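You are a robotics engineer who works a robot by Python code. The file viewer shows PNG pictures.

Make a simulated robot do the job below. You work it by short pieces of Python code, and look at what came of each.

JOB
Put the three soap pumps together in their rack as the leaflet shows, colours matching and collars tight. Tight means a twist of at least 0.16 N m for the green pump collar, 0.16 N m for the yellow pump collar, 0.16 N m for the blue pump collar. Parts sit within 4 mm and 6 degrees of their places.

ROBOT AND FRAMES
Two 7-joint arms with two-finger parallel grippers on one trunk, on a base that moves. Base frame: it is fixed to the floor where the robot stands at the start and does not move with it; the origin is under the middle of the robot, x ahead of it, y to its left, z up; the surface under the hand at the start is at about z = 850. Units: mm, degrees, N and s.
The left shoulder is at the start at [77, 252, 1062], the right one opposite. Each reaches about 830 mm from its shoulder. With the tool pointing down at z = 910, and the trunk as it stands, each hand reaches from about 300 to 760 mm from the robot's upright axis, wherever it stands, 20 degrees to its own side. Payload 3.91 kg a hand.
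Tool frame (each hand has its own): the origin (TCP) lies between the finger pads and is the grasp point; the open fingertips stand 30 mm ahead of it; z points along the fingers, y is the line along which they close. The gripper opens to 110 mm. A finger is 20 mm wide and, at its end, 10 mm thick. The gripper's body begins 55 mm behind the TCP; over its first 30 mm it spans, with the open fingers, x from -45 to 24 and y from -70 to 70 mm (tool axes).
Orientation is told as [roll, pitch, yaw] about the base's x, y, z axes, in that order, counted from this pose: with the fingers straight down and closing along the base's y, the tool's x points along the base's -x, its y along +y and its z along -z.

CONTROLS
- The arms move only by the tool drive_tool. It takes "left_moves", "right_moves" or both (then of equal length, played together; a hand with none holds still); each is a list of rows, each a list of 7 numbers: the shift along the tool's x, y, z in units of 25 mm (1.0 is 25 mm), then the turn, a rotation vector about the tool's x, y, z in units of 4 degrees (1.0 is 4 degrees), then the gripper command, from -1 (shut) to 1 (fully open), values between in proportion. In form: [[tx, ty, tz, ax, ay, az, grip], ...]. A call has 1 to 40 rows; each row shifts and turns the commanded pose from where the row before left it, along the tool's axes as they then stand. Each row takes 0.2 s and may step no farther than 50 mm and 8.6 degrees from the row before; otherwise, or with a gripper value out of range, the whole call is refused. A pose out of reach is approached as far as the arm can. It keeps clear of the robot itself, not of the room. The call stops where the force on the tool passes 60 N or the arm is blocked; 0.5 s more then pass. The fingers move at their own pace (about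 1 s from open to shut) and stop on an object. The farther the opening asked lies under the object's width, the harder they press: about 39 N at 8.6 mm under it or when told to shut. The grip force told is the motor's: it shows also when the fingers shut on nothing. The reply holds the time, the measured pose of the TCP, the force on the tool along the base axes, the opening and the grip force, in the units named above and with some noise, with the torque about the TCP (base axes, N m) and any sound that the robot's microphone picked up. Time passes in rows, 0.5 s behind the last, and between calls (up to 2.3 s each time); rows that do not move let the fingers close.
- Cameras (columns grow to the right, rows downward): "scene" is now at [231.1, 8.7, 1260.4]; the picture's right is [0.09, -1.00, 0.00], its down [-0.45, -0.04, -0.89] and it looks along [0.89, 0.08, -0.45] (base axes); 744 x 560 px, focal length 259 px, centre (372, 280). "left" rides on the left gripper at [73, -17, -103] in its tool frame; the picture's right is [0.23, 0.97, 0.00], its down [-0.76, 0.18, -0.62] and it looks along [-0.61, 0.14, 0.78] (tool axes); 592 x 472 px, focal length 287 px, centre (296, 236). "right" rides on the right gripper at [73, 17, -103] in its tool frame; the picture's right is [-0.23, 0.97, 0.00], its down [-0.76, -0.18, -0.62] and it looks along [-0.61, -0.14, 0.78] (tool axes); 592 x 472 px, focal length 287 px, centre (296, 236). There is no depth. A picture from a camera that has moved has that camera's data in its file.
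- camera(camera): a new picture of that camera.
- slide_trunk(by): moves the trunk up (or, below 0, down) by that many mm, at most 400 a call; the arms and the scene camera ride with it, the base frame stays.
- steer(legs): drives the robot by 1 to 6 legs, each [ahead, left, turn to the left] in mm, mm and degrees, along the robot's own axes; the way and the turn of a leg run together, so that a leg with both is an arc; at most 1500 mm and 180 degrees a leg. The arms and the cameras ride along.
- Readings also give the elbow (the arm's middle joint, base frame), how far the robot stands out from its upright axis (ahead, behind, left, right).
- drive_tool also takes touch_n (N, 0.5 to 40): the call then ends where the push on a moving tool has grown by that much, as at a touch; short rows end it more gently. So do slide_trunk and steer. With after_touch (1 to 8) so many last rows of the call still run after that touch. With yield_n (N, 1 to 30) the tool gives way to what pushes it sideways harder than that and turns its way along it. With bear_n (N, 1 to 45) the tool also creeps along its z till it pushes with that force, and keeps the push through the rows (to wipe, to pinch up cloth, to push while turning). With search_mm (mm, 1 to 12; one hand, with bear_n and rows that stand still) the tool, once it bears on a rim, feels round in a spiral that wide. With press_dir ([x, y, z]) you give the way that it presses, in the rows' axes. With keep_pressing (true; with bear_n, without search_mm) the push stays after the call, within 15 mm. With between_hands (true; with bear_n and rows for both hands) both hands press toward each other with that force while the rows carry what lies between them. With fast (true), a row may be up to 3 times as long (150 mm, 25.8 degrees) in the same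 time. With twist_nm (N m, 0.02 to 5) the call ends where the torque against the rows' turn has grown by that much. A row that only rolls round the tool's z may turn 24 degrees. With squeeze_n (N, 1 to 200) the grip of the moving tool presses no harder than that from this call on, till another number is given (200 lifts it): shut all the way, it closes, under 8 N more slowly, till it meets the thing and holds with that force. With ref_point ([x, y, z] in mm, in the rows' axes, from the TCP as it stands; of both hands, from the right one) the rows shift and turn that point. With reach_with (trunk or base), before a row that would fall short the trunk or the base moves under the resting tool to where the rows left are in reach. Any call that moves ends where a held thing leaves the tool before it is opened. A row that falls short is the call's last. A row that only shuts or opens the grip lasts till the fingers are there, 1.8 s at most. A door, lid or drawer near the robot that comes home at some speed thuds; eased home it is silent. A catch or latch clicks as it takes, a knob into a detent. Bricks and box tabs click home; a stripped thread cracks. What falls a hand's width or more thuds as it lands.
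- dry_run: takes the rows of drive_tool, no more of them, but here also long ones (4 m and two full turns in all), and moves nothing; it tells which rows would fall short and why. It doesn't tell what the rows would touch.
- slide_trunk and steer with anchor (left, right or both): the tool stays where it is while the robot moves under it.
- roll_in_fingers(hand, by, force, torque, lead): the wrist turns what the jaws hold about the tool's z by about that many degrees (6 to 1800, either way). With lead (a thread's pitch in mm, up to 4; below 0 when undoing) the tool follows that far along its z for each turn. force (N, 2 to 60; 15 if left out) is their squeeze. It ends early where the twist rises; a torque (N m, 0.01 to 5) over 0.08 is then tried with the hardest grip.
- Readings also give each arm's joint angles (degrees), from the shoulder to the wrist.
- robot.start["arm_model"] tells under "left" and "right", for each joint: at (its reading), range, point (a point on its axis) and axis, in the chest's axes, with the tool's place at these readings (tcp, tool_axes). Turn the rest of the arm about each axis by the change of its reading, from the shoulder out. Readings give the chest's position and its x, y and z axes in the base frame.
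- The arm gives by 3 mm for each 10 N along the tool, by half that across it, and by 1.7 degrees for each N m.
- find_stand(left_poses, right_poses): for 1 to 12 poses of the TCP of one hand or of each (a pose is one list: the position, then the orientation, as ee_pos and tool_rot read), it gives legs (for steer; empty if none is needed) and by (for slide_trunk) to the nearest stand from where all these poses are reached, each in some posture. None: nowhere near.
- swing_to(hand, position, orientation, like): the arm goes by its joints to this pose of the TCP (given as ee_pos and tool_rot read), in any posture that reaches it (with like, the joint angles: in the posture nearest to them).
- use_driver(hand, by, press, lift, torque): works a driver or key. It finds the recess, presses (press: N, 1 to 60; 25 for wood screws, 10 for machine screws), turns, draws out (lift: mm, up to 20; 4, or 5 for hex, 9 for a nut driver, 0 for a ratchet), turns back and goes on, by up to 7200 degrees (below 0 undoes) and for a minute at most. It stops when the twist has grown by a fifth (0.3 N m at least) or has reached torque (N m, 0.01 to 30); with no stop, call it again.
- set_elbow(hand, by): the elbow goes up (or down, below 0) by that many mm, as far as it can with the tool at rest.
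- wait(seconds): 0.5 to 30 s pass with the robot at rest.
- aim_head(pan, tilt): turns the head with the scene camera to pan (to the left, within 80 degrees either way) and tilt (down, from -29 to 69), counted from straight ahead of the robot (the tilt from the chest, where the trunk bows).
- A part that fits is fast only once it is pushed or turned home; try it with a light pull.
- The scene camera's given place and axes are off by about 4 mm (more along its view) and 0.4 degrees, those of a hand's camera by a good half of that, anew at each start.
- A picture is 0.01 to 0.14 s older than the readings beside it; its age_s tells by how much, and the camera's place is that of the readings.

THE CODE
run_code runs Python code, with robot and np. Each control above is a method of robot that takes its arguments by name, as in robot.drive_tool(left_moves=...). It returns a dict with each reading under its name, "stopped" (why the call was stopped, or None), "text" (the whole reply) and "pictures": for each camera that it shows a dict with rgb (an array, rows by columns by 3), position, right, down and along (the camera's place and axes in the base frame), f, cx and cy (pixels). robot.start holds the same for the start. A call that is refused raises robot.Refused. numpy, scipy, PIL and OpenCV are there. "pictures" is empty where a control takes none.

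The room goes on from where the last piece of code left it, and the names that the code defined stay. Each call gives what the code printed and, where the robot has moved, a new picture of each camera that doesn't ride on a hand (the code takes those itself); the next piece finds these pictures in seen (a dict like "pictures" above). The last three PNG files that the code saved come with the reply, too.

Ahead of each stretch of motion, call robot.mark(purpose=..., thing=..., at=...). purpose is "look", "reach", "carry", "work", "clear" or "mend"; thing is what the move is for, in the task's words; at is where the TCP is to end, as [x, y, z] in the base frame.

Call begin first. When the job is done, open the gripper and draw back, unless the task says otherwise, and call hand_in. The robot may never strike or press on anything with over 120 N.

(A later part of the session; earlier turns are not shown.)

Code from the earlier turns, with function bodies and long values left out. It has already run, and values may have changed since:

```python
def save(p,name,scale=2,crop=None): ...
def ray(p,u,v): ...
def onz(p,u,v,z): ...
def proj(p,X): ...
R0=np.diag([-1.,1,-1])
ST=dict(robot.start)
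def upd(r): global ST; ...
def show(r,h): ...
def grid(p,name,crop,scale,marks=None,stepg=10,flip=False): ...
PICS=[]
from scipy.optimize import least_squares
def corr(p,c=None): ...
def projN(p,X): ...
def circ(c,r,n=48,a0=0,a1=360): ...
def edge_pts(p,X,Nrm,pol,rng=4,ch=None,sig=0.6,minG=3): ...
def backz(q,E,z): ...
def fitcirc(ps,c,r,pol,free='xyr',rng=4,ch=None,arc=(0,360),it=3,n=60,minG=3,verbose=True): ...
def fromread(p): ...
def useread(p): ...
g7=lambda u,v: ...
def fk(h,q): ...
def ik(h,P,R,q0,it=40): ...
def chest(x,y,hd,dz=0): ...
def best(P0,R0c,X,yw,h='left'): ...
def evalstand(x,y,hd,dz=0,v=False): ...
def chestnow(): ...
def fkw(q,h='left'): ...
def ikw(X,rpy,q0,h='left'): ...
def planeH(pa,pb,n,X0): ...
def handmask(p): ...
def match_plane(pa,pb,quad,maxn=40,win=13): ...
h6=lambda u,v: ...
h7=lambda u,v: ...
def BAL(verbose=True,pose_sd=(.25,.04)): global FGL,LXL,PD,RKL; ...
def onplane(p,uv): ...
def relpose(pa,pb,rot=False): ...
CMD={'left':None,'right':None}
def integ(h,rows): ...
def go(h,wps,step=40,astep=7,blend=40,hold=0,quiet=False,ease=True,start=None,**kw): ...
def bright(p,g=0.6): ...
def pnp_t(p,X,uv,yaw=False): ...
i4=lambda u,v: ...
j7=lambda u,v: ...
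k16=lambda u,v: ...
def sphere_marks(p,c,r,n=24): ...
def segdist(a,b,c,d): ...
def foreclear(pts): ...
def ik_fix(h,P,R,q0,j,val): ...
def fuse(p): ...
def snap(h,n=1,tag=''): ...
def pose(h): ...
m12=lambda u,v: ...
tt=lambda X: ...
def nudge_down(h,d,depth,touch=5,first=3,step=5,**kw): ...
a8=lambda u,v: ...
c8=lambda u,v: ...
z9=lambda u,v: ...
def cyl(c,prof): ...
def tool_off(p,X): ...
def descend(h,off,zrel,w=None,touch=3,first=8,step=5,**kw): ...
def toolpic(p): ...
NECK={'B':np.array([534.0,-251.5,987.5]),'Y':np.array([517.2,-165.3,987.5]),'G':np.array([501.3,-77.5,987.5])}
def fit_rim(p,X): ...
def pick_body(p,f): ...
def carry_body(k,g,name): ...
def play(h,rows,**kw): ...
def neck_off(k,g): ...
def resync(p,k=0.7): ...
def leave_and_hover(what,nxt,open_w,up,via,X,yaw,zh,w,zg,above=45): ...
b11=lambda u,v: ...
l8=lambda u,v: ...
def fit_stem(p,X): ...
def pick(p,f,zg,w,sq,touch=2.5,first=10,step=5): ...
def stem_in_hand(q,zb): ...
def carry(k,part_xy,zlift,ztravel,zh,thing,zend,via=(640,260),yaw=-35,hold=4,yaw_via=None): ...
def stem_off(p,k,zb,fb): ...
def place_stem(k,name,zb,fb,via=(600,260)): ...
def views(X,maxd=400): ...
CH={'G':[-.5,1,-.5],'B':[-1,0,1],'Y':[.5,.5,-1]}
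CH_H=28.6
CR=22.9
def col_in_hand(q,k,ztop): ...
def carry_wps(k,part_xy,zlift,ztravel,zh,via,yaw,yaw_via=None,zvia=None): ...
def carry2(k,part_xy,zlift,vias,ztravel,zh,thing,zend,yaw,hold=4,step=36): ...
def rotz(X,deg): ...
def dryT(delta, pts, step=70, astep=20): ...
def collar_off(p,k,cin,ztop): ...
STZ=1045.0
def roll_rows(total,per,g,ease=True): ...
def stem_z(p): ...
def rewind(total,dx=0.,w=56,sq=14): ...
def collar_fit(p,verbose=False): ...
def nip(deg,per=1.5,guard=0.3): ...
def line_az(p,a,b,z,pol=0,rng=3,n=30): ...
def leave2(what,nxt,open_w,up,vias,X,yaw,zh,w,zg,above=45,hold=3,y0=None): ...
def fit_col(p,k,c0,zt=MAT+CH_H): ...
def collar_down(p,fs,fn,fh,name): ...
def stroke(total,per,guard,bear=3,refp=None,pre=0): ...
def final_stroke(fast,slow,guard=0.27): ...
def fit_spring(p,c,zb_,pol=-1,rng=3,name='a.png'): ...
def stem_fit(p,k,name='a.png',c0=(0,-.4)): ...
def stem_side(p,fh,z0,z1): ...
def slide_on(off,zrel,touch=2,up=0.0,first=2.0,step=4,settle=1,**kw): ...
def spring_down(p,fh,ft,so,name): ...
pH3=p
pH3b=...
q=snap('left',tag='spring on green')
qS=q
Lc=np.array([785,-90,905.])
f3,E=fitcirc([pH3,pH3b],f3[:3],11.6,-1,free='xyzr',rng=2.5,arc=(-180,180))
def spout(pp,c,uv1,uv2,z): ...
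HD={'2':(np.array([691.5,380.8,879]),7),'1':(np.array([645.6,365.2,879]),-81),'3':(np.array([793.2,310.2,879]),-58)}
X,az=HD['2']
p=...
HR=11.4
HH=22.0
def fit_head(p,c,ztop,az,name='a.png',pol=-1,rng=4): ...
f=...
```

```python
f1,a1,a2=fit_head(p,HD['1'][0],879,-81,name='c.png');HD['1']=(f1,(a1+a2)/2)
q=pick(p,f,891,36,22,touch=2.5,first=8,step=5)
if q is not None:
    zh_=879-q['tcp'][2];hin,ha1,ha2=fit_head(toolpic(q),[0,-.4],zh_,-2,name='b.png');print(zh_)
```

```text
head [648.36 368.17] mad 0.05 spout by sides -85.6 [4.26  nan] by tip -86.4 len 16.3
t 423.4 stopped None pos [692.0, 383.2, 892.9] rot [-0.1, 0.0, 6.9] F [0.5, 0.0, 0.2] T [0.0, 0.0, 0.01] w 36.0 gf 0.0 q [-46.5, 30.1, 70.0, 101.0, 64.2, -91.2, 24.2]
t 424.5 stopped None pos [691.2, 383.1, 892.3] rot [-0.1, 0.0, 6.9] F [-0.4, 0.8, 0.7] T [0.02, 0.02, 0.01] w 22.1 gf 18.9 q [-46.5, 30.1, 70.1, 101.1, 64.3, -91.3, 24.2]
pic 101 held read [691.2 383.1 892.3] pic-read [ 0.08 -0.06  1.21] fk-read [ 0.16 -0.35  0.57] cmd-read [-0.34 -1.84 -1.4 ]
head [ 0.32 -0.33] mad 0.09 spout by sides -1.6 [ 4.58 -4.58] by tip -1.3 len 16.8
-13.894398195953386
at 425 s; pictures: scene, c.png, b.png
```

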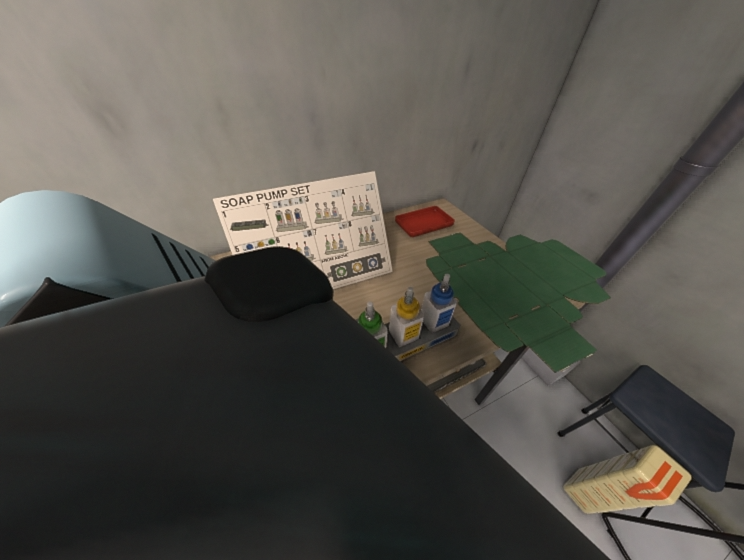

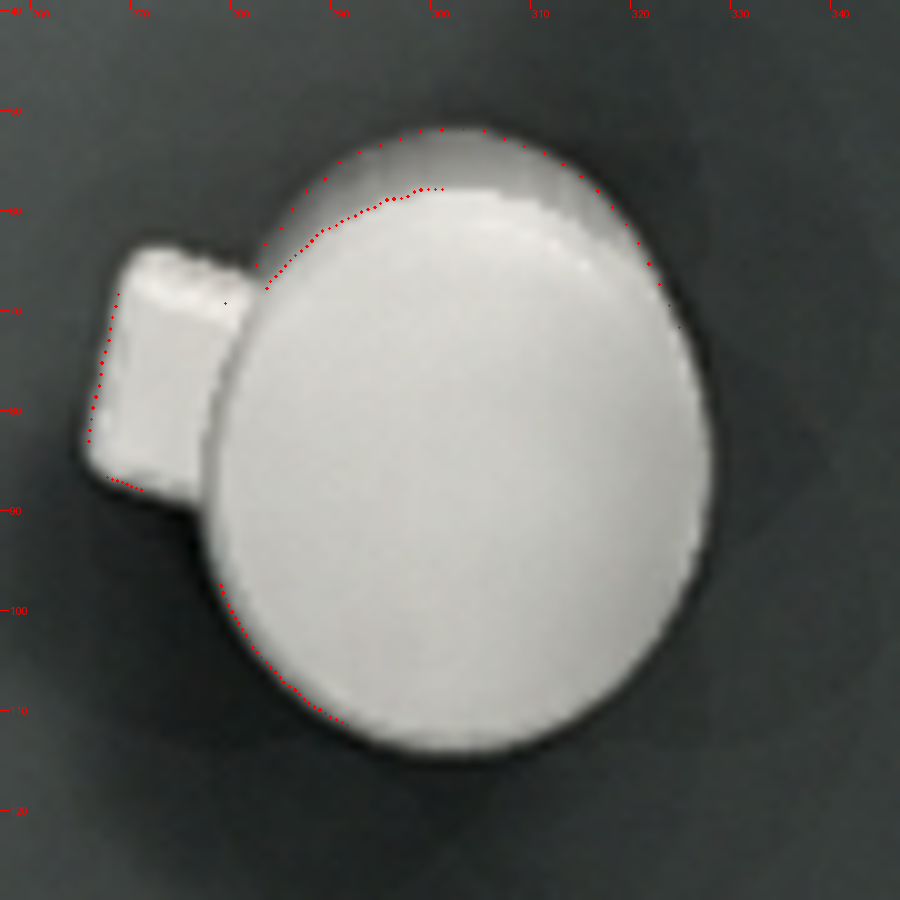

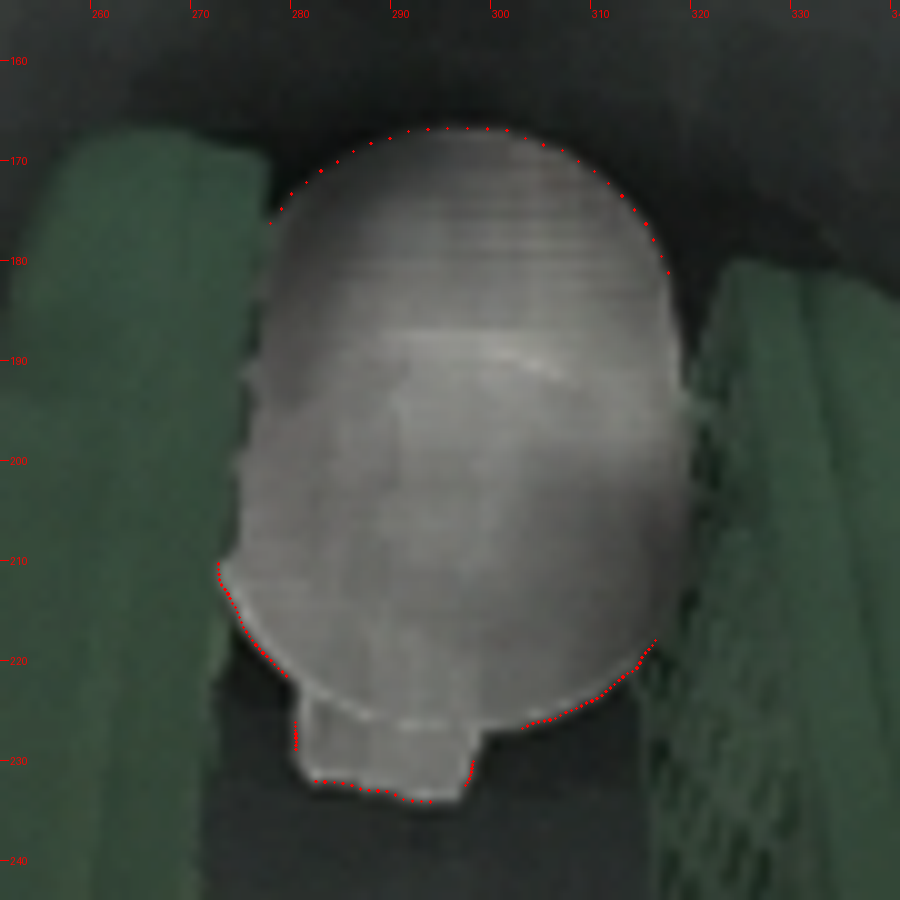

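```python
FRONT=190.7
NECK['B'][:2]=[533.8,-250.9];NECK['Y'][:2]=[516.6,-164.5];NECK['G'][:2]=[499.8,-77.6]
def stem_fit2(p,k,name='a.png',c0=(0,-.4)):
    tp=toolpic(p);zt=p['tcp'][2];q=corr(tp)
    fb1,Eb=fitcirc(tp,[c0[0],c0[1],1005.5-CH_H-zt],CR,-1,free='xy',rng=9,arc=(-75,75),ch=CH[k],verbose=False)
    fb1,Eb=fitcirc(tp,fb1[:3],CR,-1,free='xy',rng=3,arc=(-75,75),ch=CH[k])
    fu,Eu=fitcirc(tp,[fb1[0],fb1[1],1005.5-9.6-zt],CR,0,free='xy',rng=2,arc=(-115,115))
    d=np.r_[fb1[:2]-q['position'][:2],0];d/=np.linalg.norm(d);nn=np.array([-d[1],d[0],0]);ys=[];Es=[]
    for s in (1,-1):
        X=np.array([[fb1[0],fb1[1],z-zt] for z in np.linspace(1034,1043,20)])+s*5.45*nn
        E=edge_pts(tp,X,np.tile(s*nn,(20,1)),0,2.5,None,minG=1.5);Es.append(E);w=[]
        for u,v in E:
            o,dd=ray(q,u,v);t=((np.r_[fb1[:2],0]-o)@d)/(dd@d);w.append((o+t*dd-np.r_[fb1[:2],0])@nn)
        ys.append(np.median(w) if len(w) else np.nan)
    print('flanks',np.round(ys,2))
    pred=projN(q,circ([fb1[0],fb1[1],STZ-zt],4.6,24))
    grid(bright(p,.8),name,(255,95,340,200),10,marks=Eb+Eu+Es+[pred])
    return fb1,fu,np.mean(ys)*nn[:2]
yaw=FRONT-(ha1+ha2)/2-360;print(yaw)
p=carry2('B',hin[:2],975,[(672,260,1020),(640,100,1075),(600,-80,1125)],1135,1099,'head for the blue pump',1064,yaw,hold=5)
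if p is not None: fb1,fu,so=stem_fit2(p,'B')
```

```text
-167.83713021621767
30 every row is in reach
t 431.4 stopped None pos [535.0, -249.4, 1100.7] rot [0.0, 0.0, -167.7] F [-0.2, 0.1, 0.5] T [-0.04, -0.02, 0.0] w 22.3 gf 18.6 q [-53.5, 135.2, 69.7, 100.8, 104.8, -83.1, -53.6]
pic 102 head for the blue pump hover read [ 535.  -249.4 1100.7] pic-read [ 0.56 -0.37 -1.84] fk-read [-1.27  0.07 -0.2 ] cmd-read [-0.82 -1.75 -1.7 ]
circle [   1.      0.74 -123.12   22.9 ] n [52] mad 0.233
circle [   0.33    0.15 -104.12   22.9 ] n [58] mad 0.15
flanks [ 4.94 -6.03]
at 431 s; pictures: scene, a.png
```

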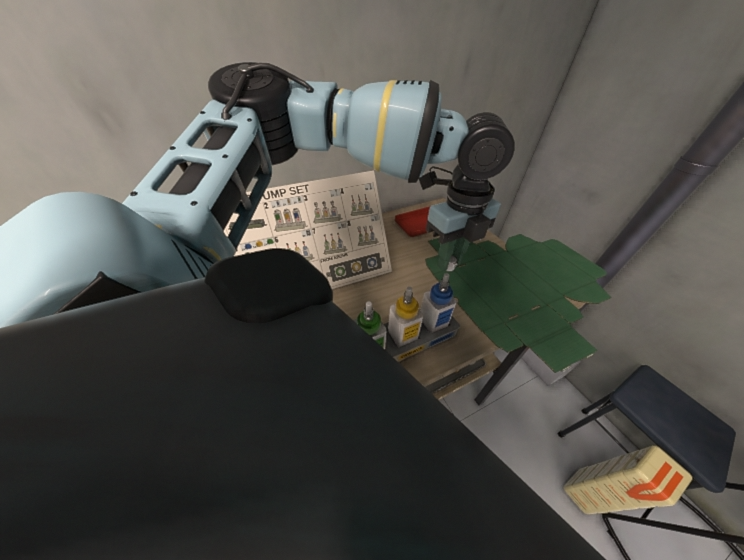

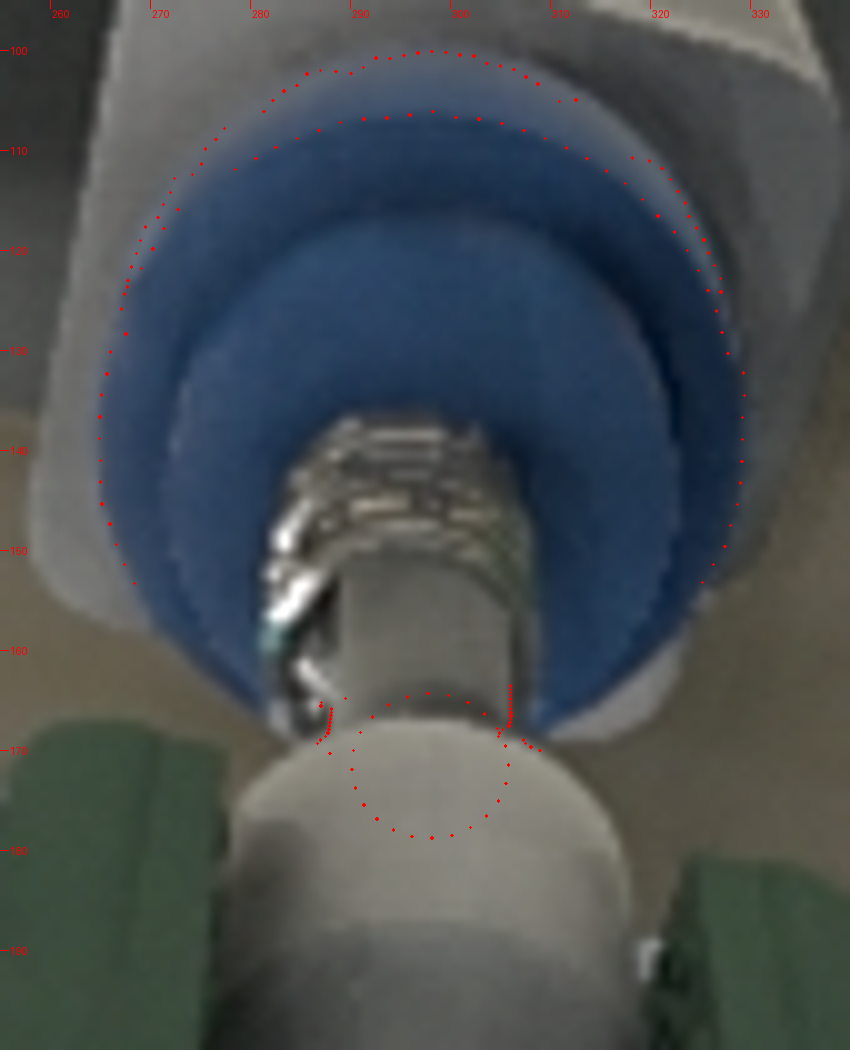

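```python
def head_down(p,tgt,name):
    off=p['Rt']@R0@np.r_[np.array(tgt)-hin[:2],0];lag=CMD['left'][0]-p['tcp'];off[:2]-=0.3*np.clip(lag[:2],-3,3);print(off,lag)
    r=descend('left',off,p['tcp'][2]+zh_-HH-1028+4,touch=3,first=8,step=4)
    q=snap('left',tag=name);grid(bright(q,.7),'a.png',(230,110,370,250),6);print(q['tcp'],'head bottom',q['tcp'][2]+zh_-HH)
    print([l for l in r['text'].split('\n') if not l.startswith('right')][16:]);return q
q=head_down(p,(0.45,0.05),'head on blue')
```

```text
[0.13 0.1  0.  ] [-0.58 -1.65 -1.02]
t 433.9 stopped stopped in row 10 (left hand): the force on the tool changed by as much as was asked; the commanded pose now lies on the row's line, as far along as the tool got pos [535.1, -250.3, 1077.2] rot [0.1, 0.0, -167.7] F [0.8, 0.1, -0.4] T [-0.01, -0.01, 0.01] w 22.3 gf 18.6 q [-55.5, 135.3, 68.3, 101.3, 102.9, -80.4, -53.1]
pic 103 head on blue read [ 535.1 -250.3 1077.2] pic-read [ 0.36 -0.81 -2.03] fk-read [-1.47  0.41 -0.7 ] cmd-read [-0.79 -0.76 -0.91]
[ 534.73 -250.43 1076.29] head bottom 1040.3969202231315
['stops so far: 1, the hardest at 65 N', "stopped in row 10 (left hand): the force on the tool changed by as much as was asked; the commanded pose now lies on the row's line, as far along as the tool got"]
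at 434 s; pictures: scene, a.png
```

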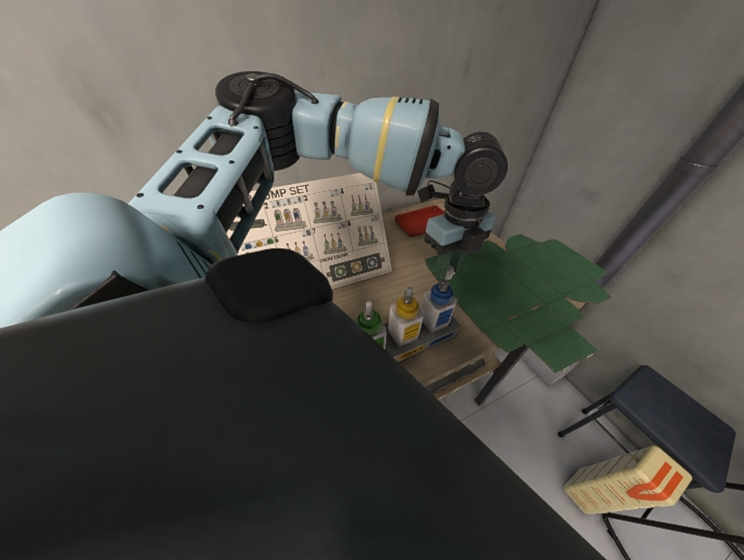

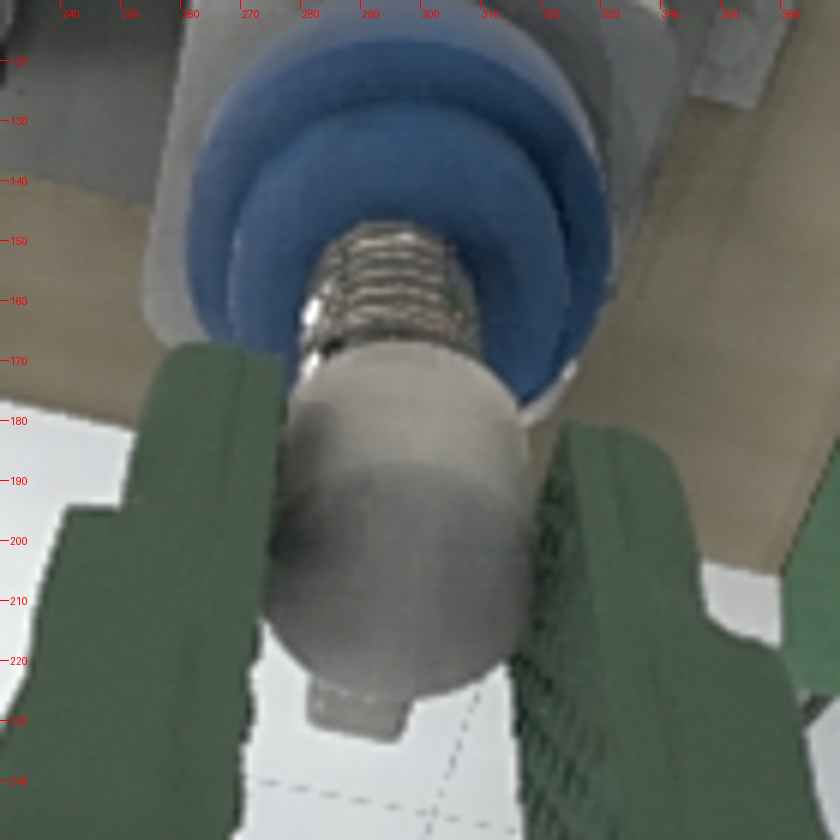

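```python
fb1,fu,so=stem_fit2(q,'B',name='b.png')
robot.mark(purpose='work',thing='head on the blue pump',at=[float(q['tcp'][0]),float(q['tcp'][1]),1064.])
def push(dist,force,step=2.5,hold=0):
    n=int(np.ceil(dist/step));rows=[[0,0,dist/n/25,0,0,0,-1]]*n+[[0,0,0,0,0,0,-1]]*hold
    r=upd(robot.drive_tool(left_moves=rows,touch_n=force));integ('left',rows)
    if r['stopped']: CMD['left']=(np.array([CMD['left'][0][0],CMD['left'][0][1],pose('left')[0][2]]),CMD['left'][1])
    show(r,'left');print([l for l in r['text'].split('\n') if not l.startswith('right')][15:]);return r
r=push(18,12)
q=snap('left',tag='head pushed');grid(bright(q,.7),'a.png',(230,110,370,250),6);print(q['tcp'],'head bottom',q['tcp'][2]+zh_-HH)
```

```text
circle [  0.97  -0.59 -99.39  22.9 ] n [56] mad 0.177
circle [  0.2   -0.47 -80.39  22.9 ] n [57] mad 0.125
flanks [ 5.79 -6.39]
t 436.3 stopped stopped in row 8 (left hand): the force on the tool changed by as much as was asked; the commanded pose now lies on the row's line, as far along as the tool got pos [535.4, -251.5, 1066.4] rot [0.4, -0.3, -167.7] F [-0.8, -0.8, 1.2] T [-0.02, 0.01, -0.01] w 22.3 gf 19.0 q [-53.7, 136.4, 63.5, 101.3, 104.0, -76.4, -53.5]
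['head pan, tilt: [48.0, 44.9]', 'heard: snap', 'stops so far: 1, the hardest at 65 N', "stopped in row 8 (left hand): the force on the tool changed by as much as was asked; the commanded pose now lies on the row's line, as far along as the tool got"]
pic 104 head pushed read [ 535.4 -251.5 1066.4] pic-read [-0.58 -0.27 -1.29] fk-read [-1.38 -0.2  -0.37] cmd-read [-1.09  0.44 -0.55]
[ 534.75 -251.65 1065.85] head bottom 1029.952179597787
at 436 s; pictures: scene, b.png, a.png
```

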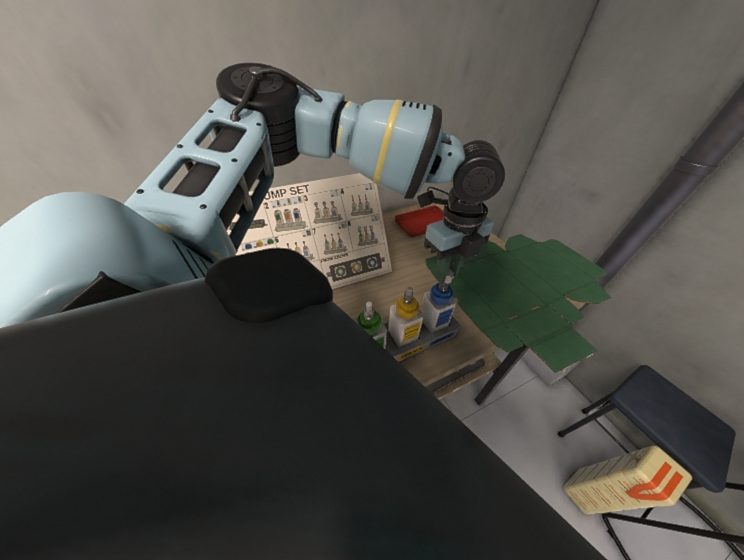

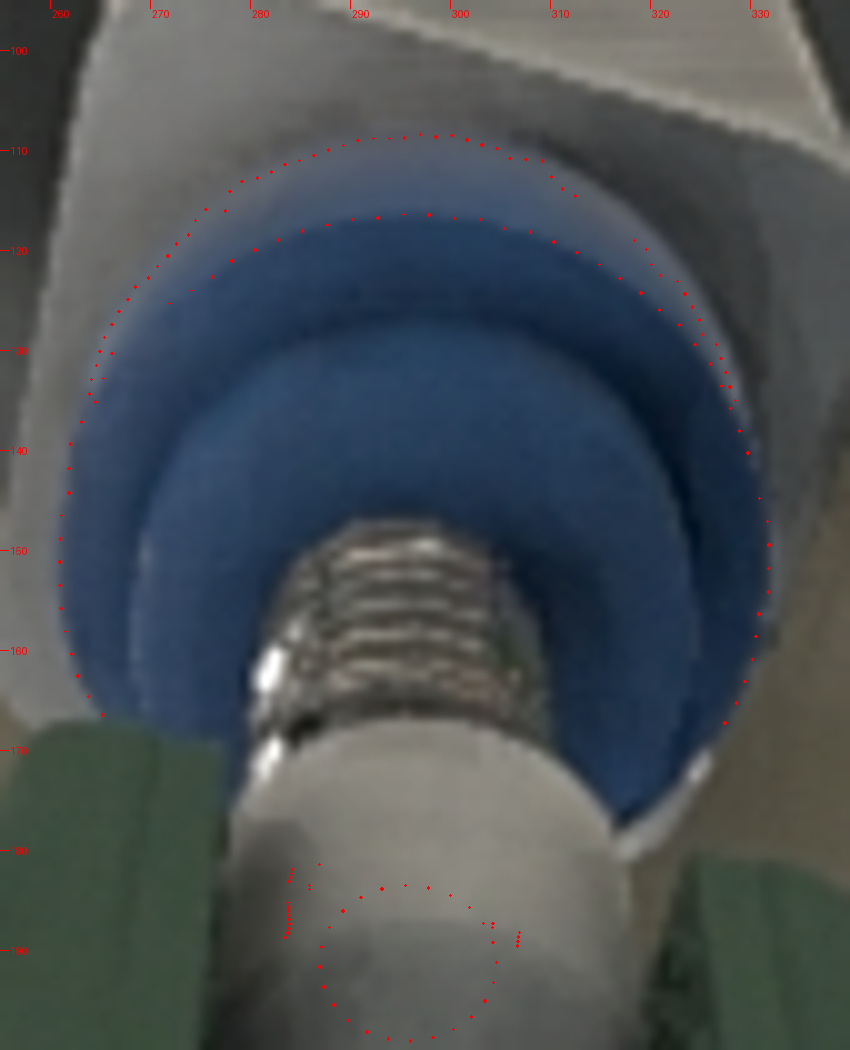

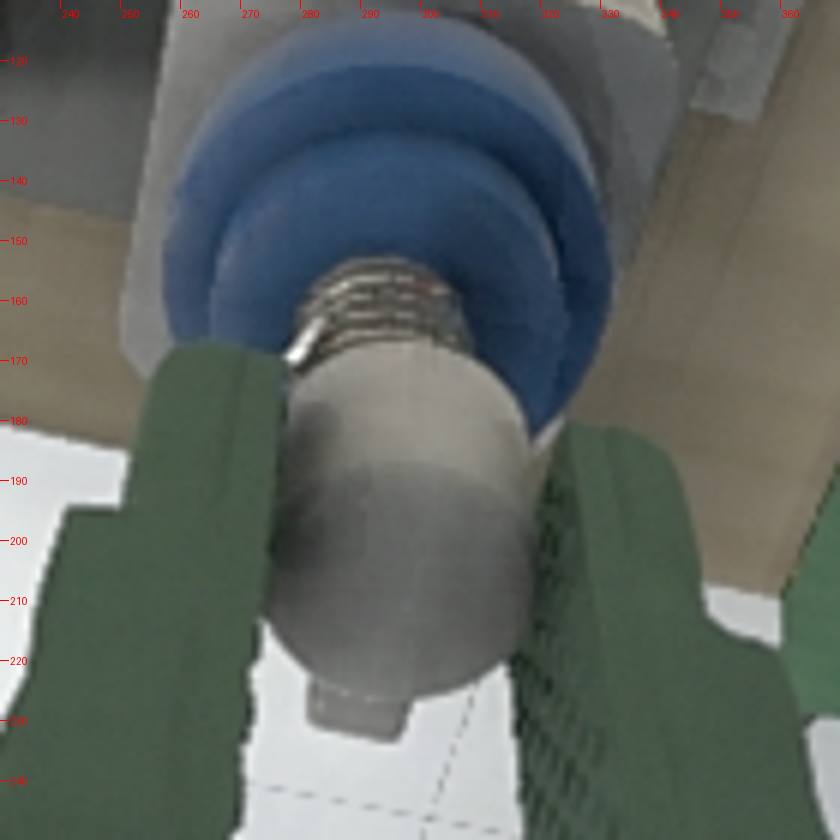

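```python
resync(q,.6)
X=np.array([647.8,367.5,879]);az=-85.5
p=leave2('head on the blue pump','head for the yellow pump',38,1112,[(605,-60,1100),(650,190,1030)],X,az,920,38,890.5,above=55,hold=4)
if p is not None:
    save(bright(p,.8),'c.png');f,az1,az2=fit_head(p,X,879,az)
```

```text
22 every row is in reach
t 436.8 stopped None pos [535.7, -250.1, 1064.9] rot [0.0, 0.0, -167.7] F [0.2, 0.3, -0.3] T [0.03, -0.01, 0.01] w 38.3 gf 0.1 q [-53.7, 136.5, 63.3, 101.2, 104.0, -76.7, -53.5]
t 441.9 stopped None pos [646.8, 366.3, 922.5] rot [0.1, 0.3, -85.7] F [0.2, 0.3, 0.2] T [0.05, -0.02, 0.01] w 38.3 gf 0.1 q [-49.0, 23.9, 73.4, 113.8, 65.0, -95.9, -63.7]
pic 105 hover head for the yellow pump read [646.8 366.3 922.5] pic-read [ 0.73  0.08 -1.75] fk-read [ 0.15  1.44 -1.48] cmd-read [ 1.   1.2 -2.5]
head [647.31 367.57] mad 0.07 spout by sides -86.8 [ 4.57 -4.57] by tip -87.6 len 16.6
at 442 s; pictures: scene, c.png, a.png
```

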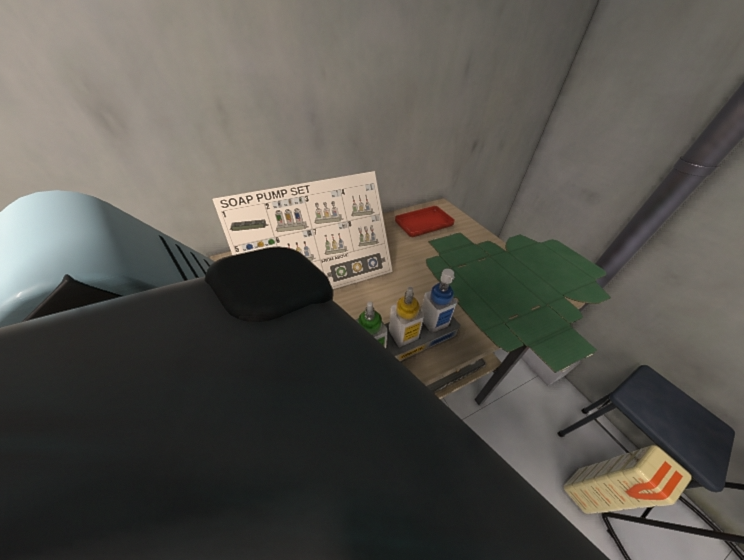

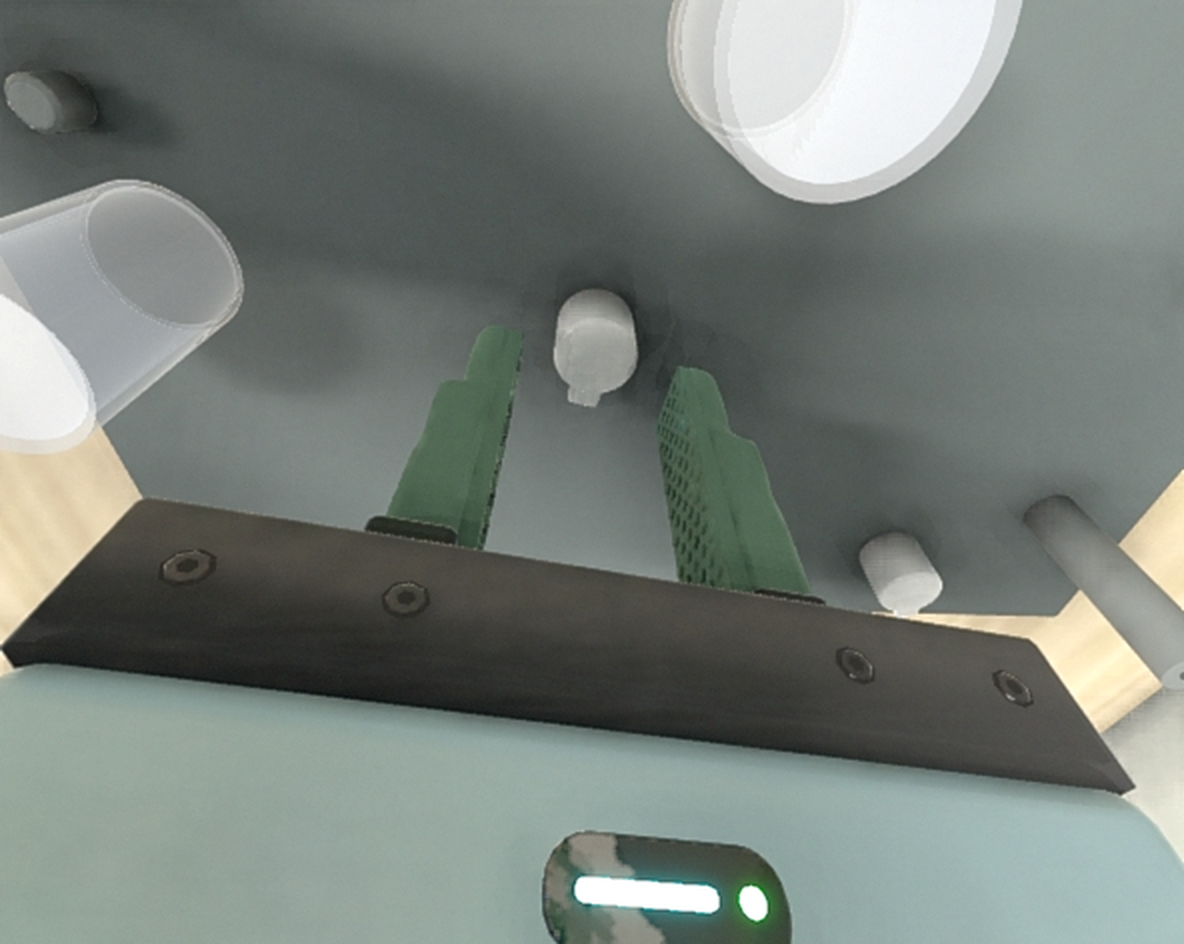

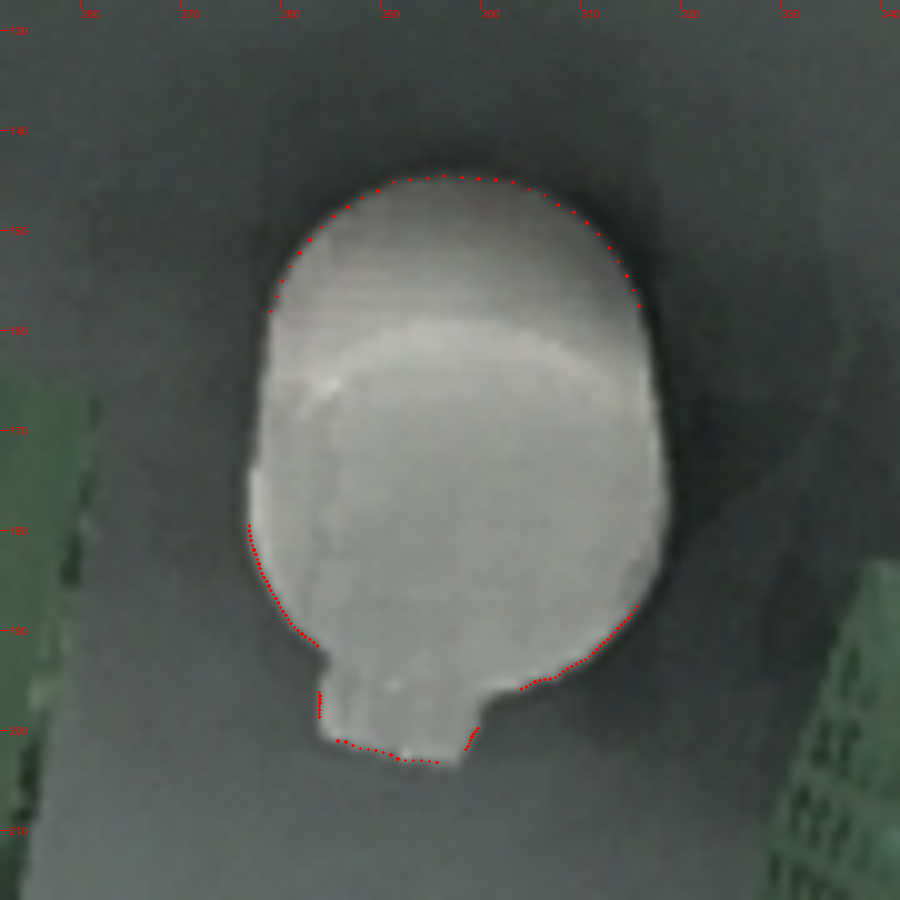

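```python
q=pick(p,f,891.5,35,22,touch=2.5,first=8,step=5)
if q is not None:
    zh_=879-q['tcp'][2];hin,ha1,ha2=fit_head(toolpic(q),[0,-.4],zh_,-1.5,name='b.png');print(zh_)
    if abs(ha1-ha2)<3 and abs(ha1)<8 and 21<ST['left_width']<24:
        yaw=FRONT-(ha1+ha2)/2-360;print(yaw)
        p=carry2('Y',hin[:2],960,[(650,200,1030),(600,-10,1115)],1135,1101,'head for the yellow pump',1065,yaw,hold=5)
        if p is not None: fb1,fu,so=stem_fit2(p,'Y')
```

```text
t 443.9 stopped None pos [647.7, 369.9, 890.1] rot [0.0, 0.3, -85.7] F [-0.6, -0.9, -0.1] T [0.02, -0.04, 0.0] w 35.1 gf 0.1 q [-47.4, 23.3, 69.4, 110.8, 62.2, -92.3, -65.4]
t 445.0 stopped None pos [647.6, 369.3, 893.0] rot [0.1, 0.3, -85.7] F [-0.2, -0.3, -0.3] T [0.01, -0.01, 0.04] w 22.5 gf 19.8 q [-47.5, 23.3, 69.5, 110.9, 62.3, -92.3, -65.4]
pic 106 held read [647.6 369.3 893. ] pic-read [ 1.    1.04 -1.72] fk-read [ 0.34  1.36 -1.67] cmd-read [ 0.8  -1.2  -2.92]
head [ 2.97 -0.19] mad 0.06 spout by sides -1.2 [ 4.57 -4.57] by tip -0.4 len 16.9
-12.871959884082003
-168.49216853398238
22 every row is in reach
t 450.3 stopped None pos [517.4, -164.1, 1100.5] rot [-0.1, 0.1, -168.5] F [0.3, -0.4, -0.2] T [0.02, -0.02, -0.02] w 22.2 gf 19.5 q [-48.4, 122.8, 68.2, 120.2, 103.3, -84.4, -47.1]
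pic 107 head for the yellow pump hover read [ 517.4 -164.1 1100.5] pic-read [ 1.47 -0.16 -0.25] fk-read [0.03 0.04 1.23] cmd-read [2.15 0.01 0.5 ]
circle [   2.27    0.67 -123.93   22.9 ] n [60] mad 0.054
circle [   1.83    0.35 -104.93   22.9 ] n [44] mad 0.108
flanks [ 4.87 -6.16]
at 450 s; pictures: scene, b.png, a.png
```

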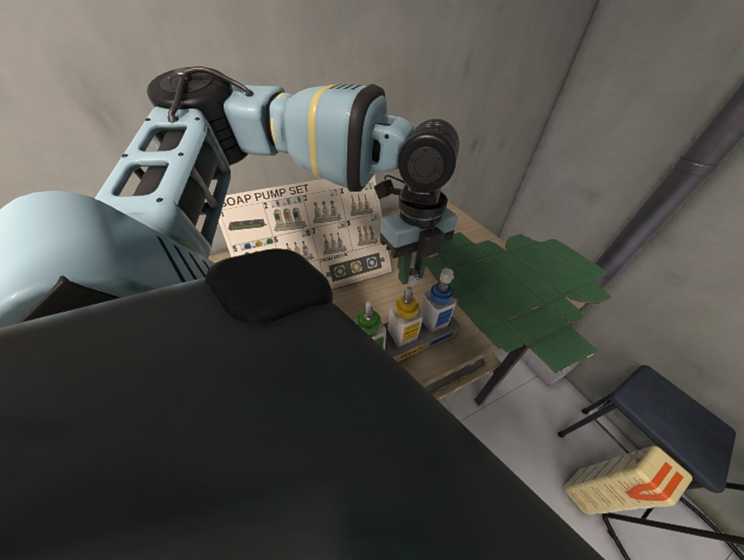

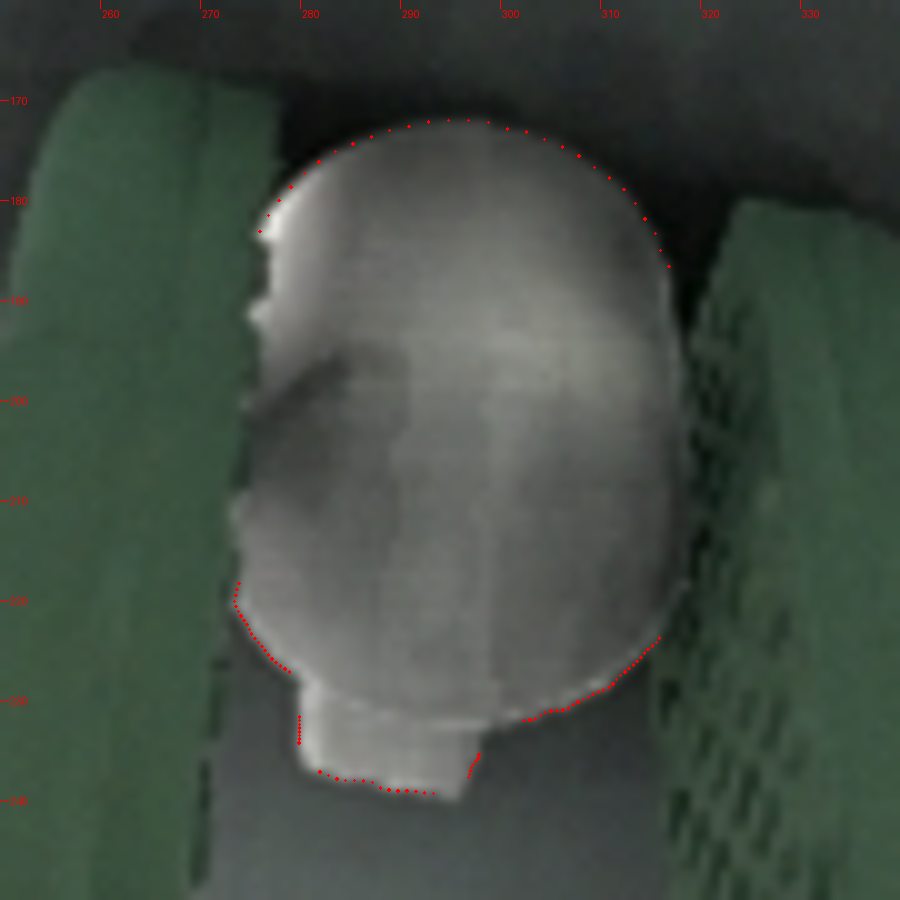

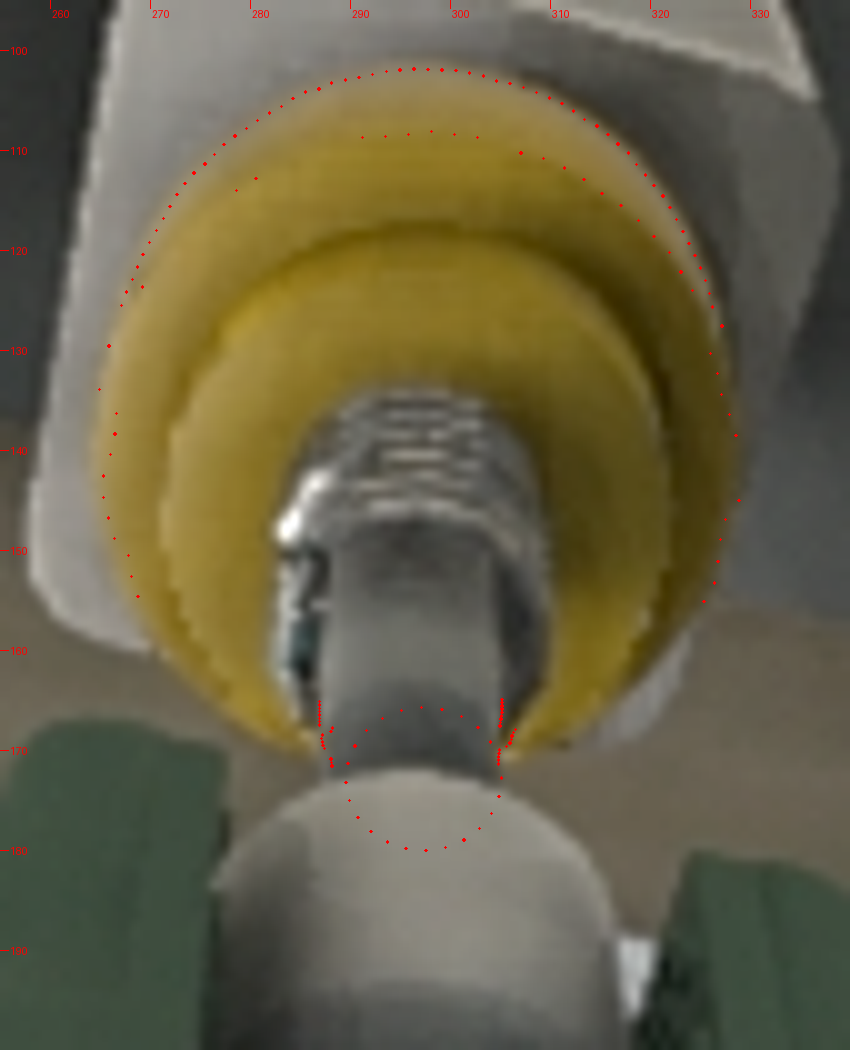

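```python
def head_home(q,name):
    zb_=q['tcp'][2]+zh_-HH
    if zb_<1042.5:
        robot.mark(purpose='work',thing=name,at=[float(q['tcp'][0]),float(q['tcp'][1]),float(1030-zh_+HH)])
        r=push(zb_-1030+7,12)
        q=snap('left',tag='head pushed');grid(bright(q,.7),'b.png',(230,110,370,250),6);print(q['tcp'],'head bottom',q['tcp'][2]+zh_-HH)
    return q
q=head_down(p,(2.05,-0.05),'head on yellow')
q=head_home(q,'head on the yellow pump')
```

```text
[0.44 0.04 0.  ] [1.65 0.05 0.17]
t 452.6 stopped stopped in row 9 (left hand): the force on the tool changed by as much as was asked; the commanded pose now lies on the row's line, as far along as the tool got pos [520.2, -162.0, 1077.1] rot [-0.1, 0.1, -168.5] F [-0.1, -0.6, -0.3] T [0.01, 0.02, 0.02] w 22.2 gf 19.6 q [-46.1, 123.5, 61.0, 120.9, 101.9, -79.1, -47.5]
pic 108 head on yellow read [ 520.2 -162.  1077.1] pic-read [ 1.62 -1.21 -1.01] fk-read [-0.17 -0.94 -0.84] cmd-read [-0.21 -2.05 -0.61]
[ 520.68 -162.71 1076.49] head bottom 1041.613418171366
['stops so far: 1, the hardest at 65 N', "stopped in row 9 (left hand): the force on the tool changed by as much as was asked; the commanded pose now lies on the row's line, as far along as the tool got"]
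t 455.2 stopped stopped in row 8 (left hand): the force on the tool changed by as much as was asked; the commanded pose now lies on the row's line, as far along as the tool got pos [521.0, -164.8, 1065.4] rot [-0.1, 0.1, -168.5] F [-1.0, -1.2, 1.3] T [0.02, 0.03, 0.02] w 22.2 gf 18.9 q [-47.1, 124.0, 60.0, 120.8, 100.6, -77.4, -47.1]
['head pan, tilt: [48.0, 44.9]', 'heard: snap', 'stops so far: 1, the hardest at 65 N', "stopped in row 8 (left hand): the force on the tool changed by as much as was asked; the commanded pose now lies on the row's line, as far along as the tool got"]
pic 109 head pushed read [ 521.  -164.8 1065.4] pic-read [-0.7   0.99 -2.12] fk-read [-1.47 -0.4  -0.68] cmd-read [-1.01  0.75 -0.94]
[ 520.27 -164.6  1064.46] head bottom 1029.5920062662908
at 455 s; pictures: scene, a.png, b.png
```

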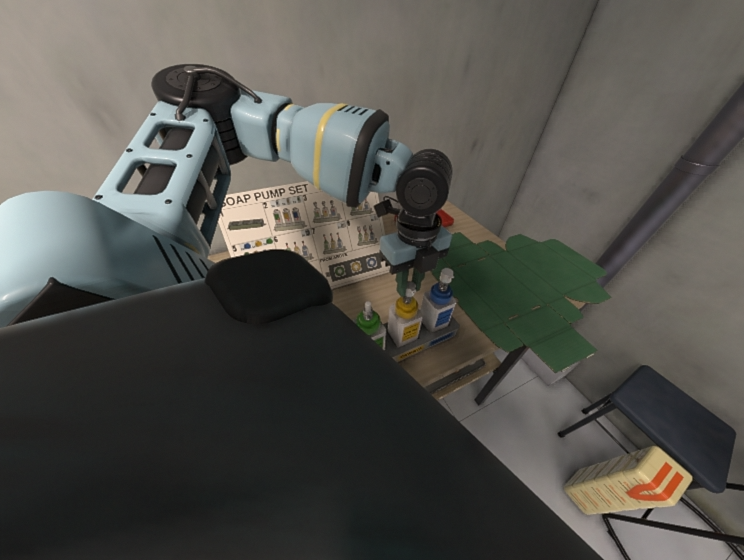

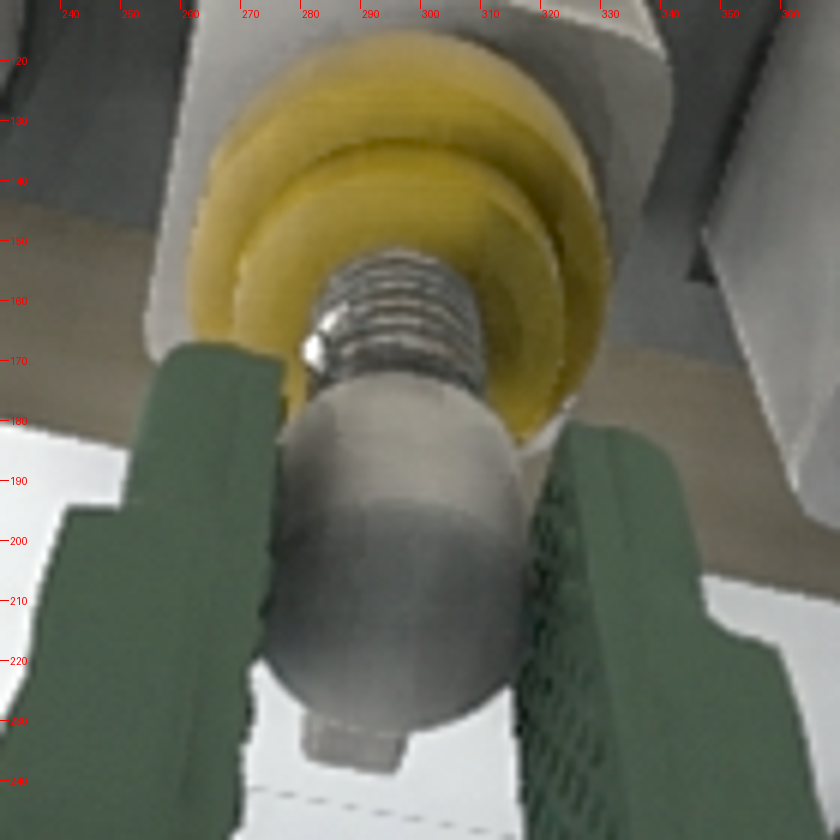

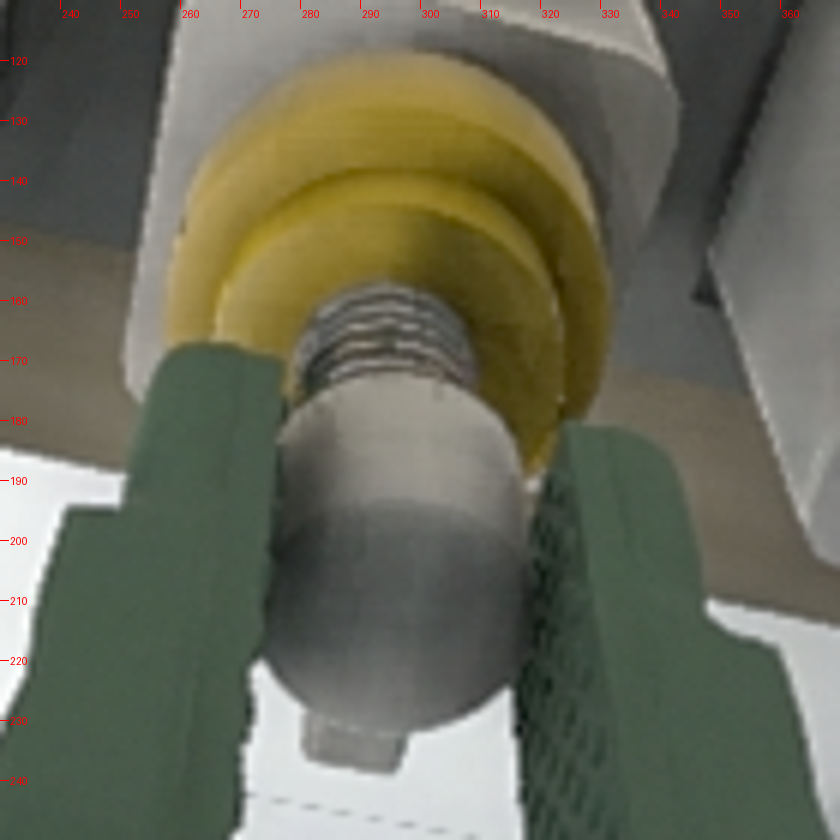

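```python
resync(q,.6)
X,az=HD['3']
p=leave2('head on the yellow pump','head for the green pump',38,1112,[(600,-10,1100),(668,225,1045),(740,312,1008)],X,az,920,36,890.5,above=60,hold=4)
if p is not None:
    save(bright(p,.8),'c.png');f,az1,az2=fit_head(p,X,879,az)
```

```text
21 every row is in reach
t 455.8 stopped None pos [519.6, -162.7, 1063.1] rot [-0.1, 0.1, -168.5] F [0.7, 0.7, 0.5] T [0.0, 0.0, 0.02] w 38.2 gf 0.1 q [-47.2, 123.8, 59.8, 121.1, 100.4, -77.3, -47.0]
t 460.7 stopped None pos [794.9, 313.0, 921.4] rot [0.0, 0.0, -58.2] F [-0.5, -0.6, -0.8] T [0.01, 0.01, 0.01] w 36.1 gf 0.1 q [-40.5, 50.4, 64.9, 87.2, 68.2, -92.2, -34.3]
pic 110 hover head for the green pump read [794.9 313.  921.4] pic-read [ 0.01 -0.42 -1.59] fk-read [-0.57 -0.74 -0.41] cmd-read [-1.7 -2.8 -1.4]
head [793.53 308.87] mad 0.08 spout by sides -56.6 [ 4.56 -4.55] by tip -56.5 len 16.8
at 461 s; pictures: scene, c.png, a.png
```

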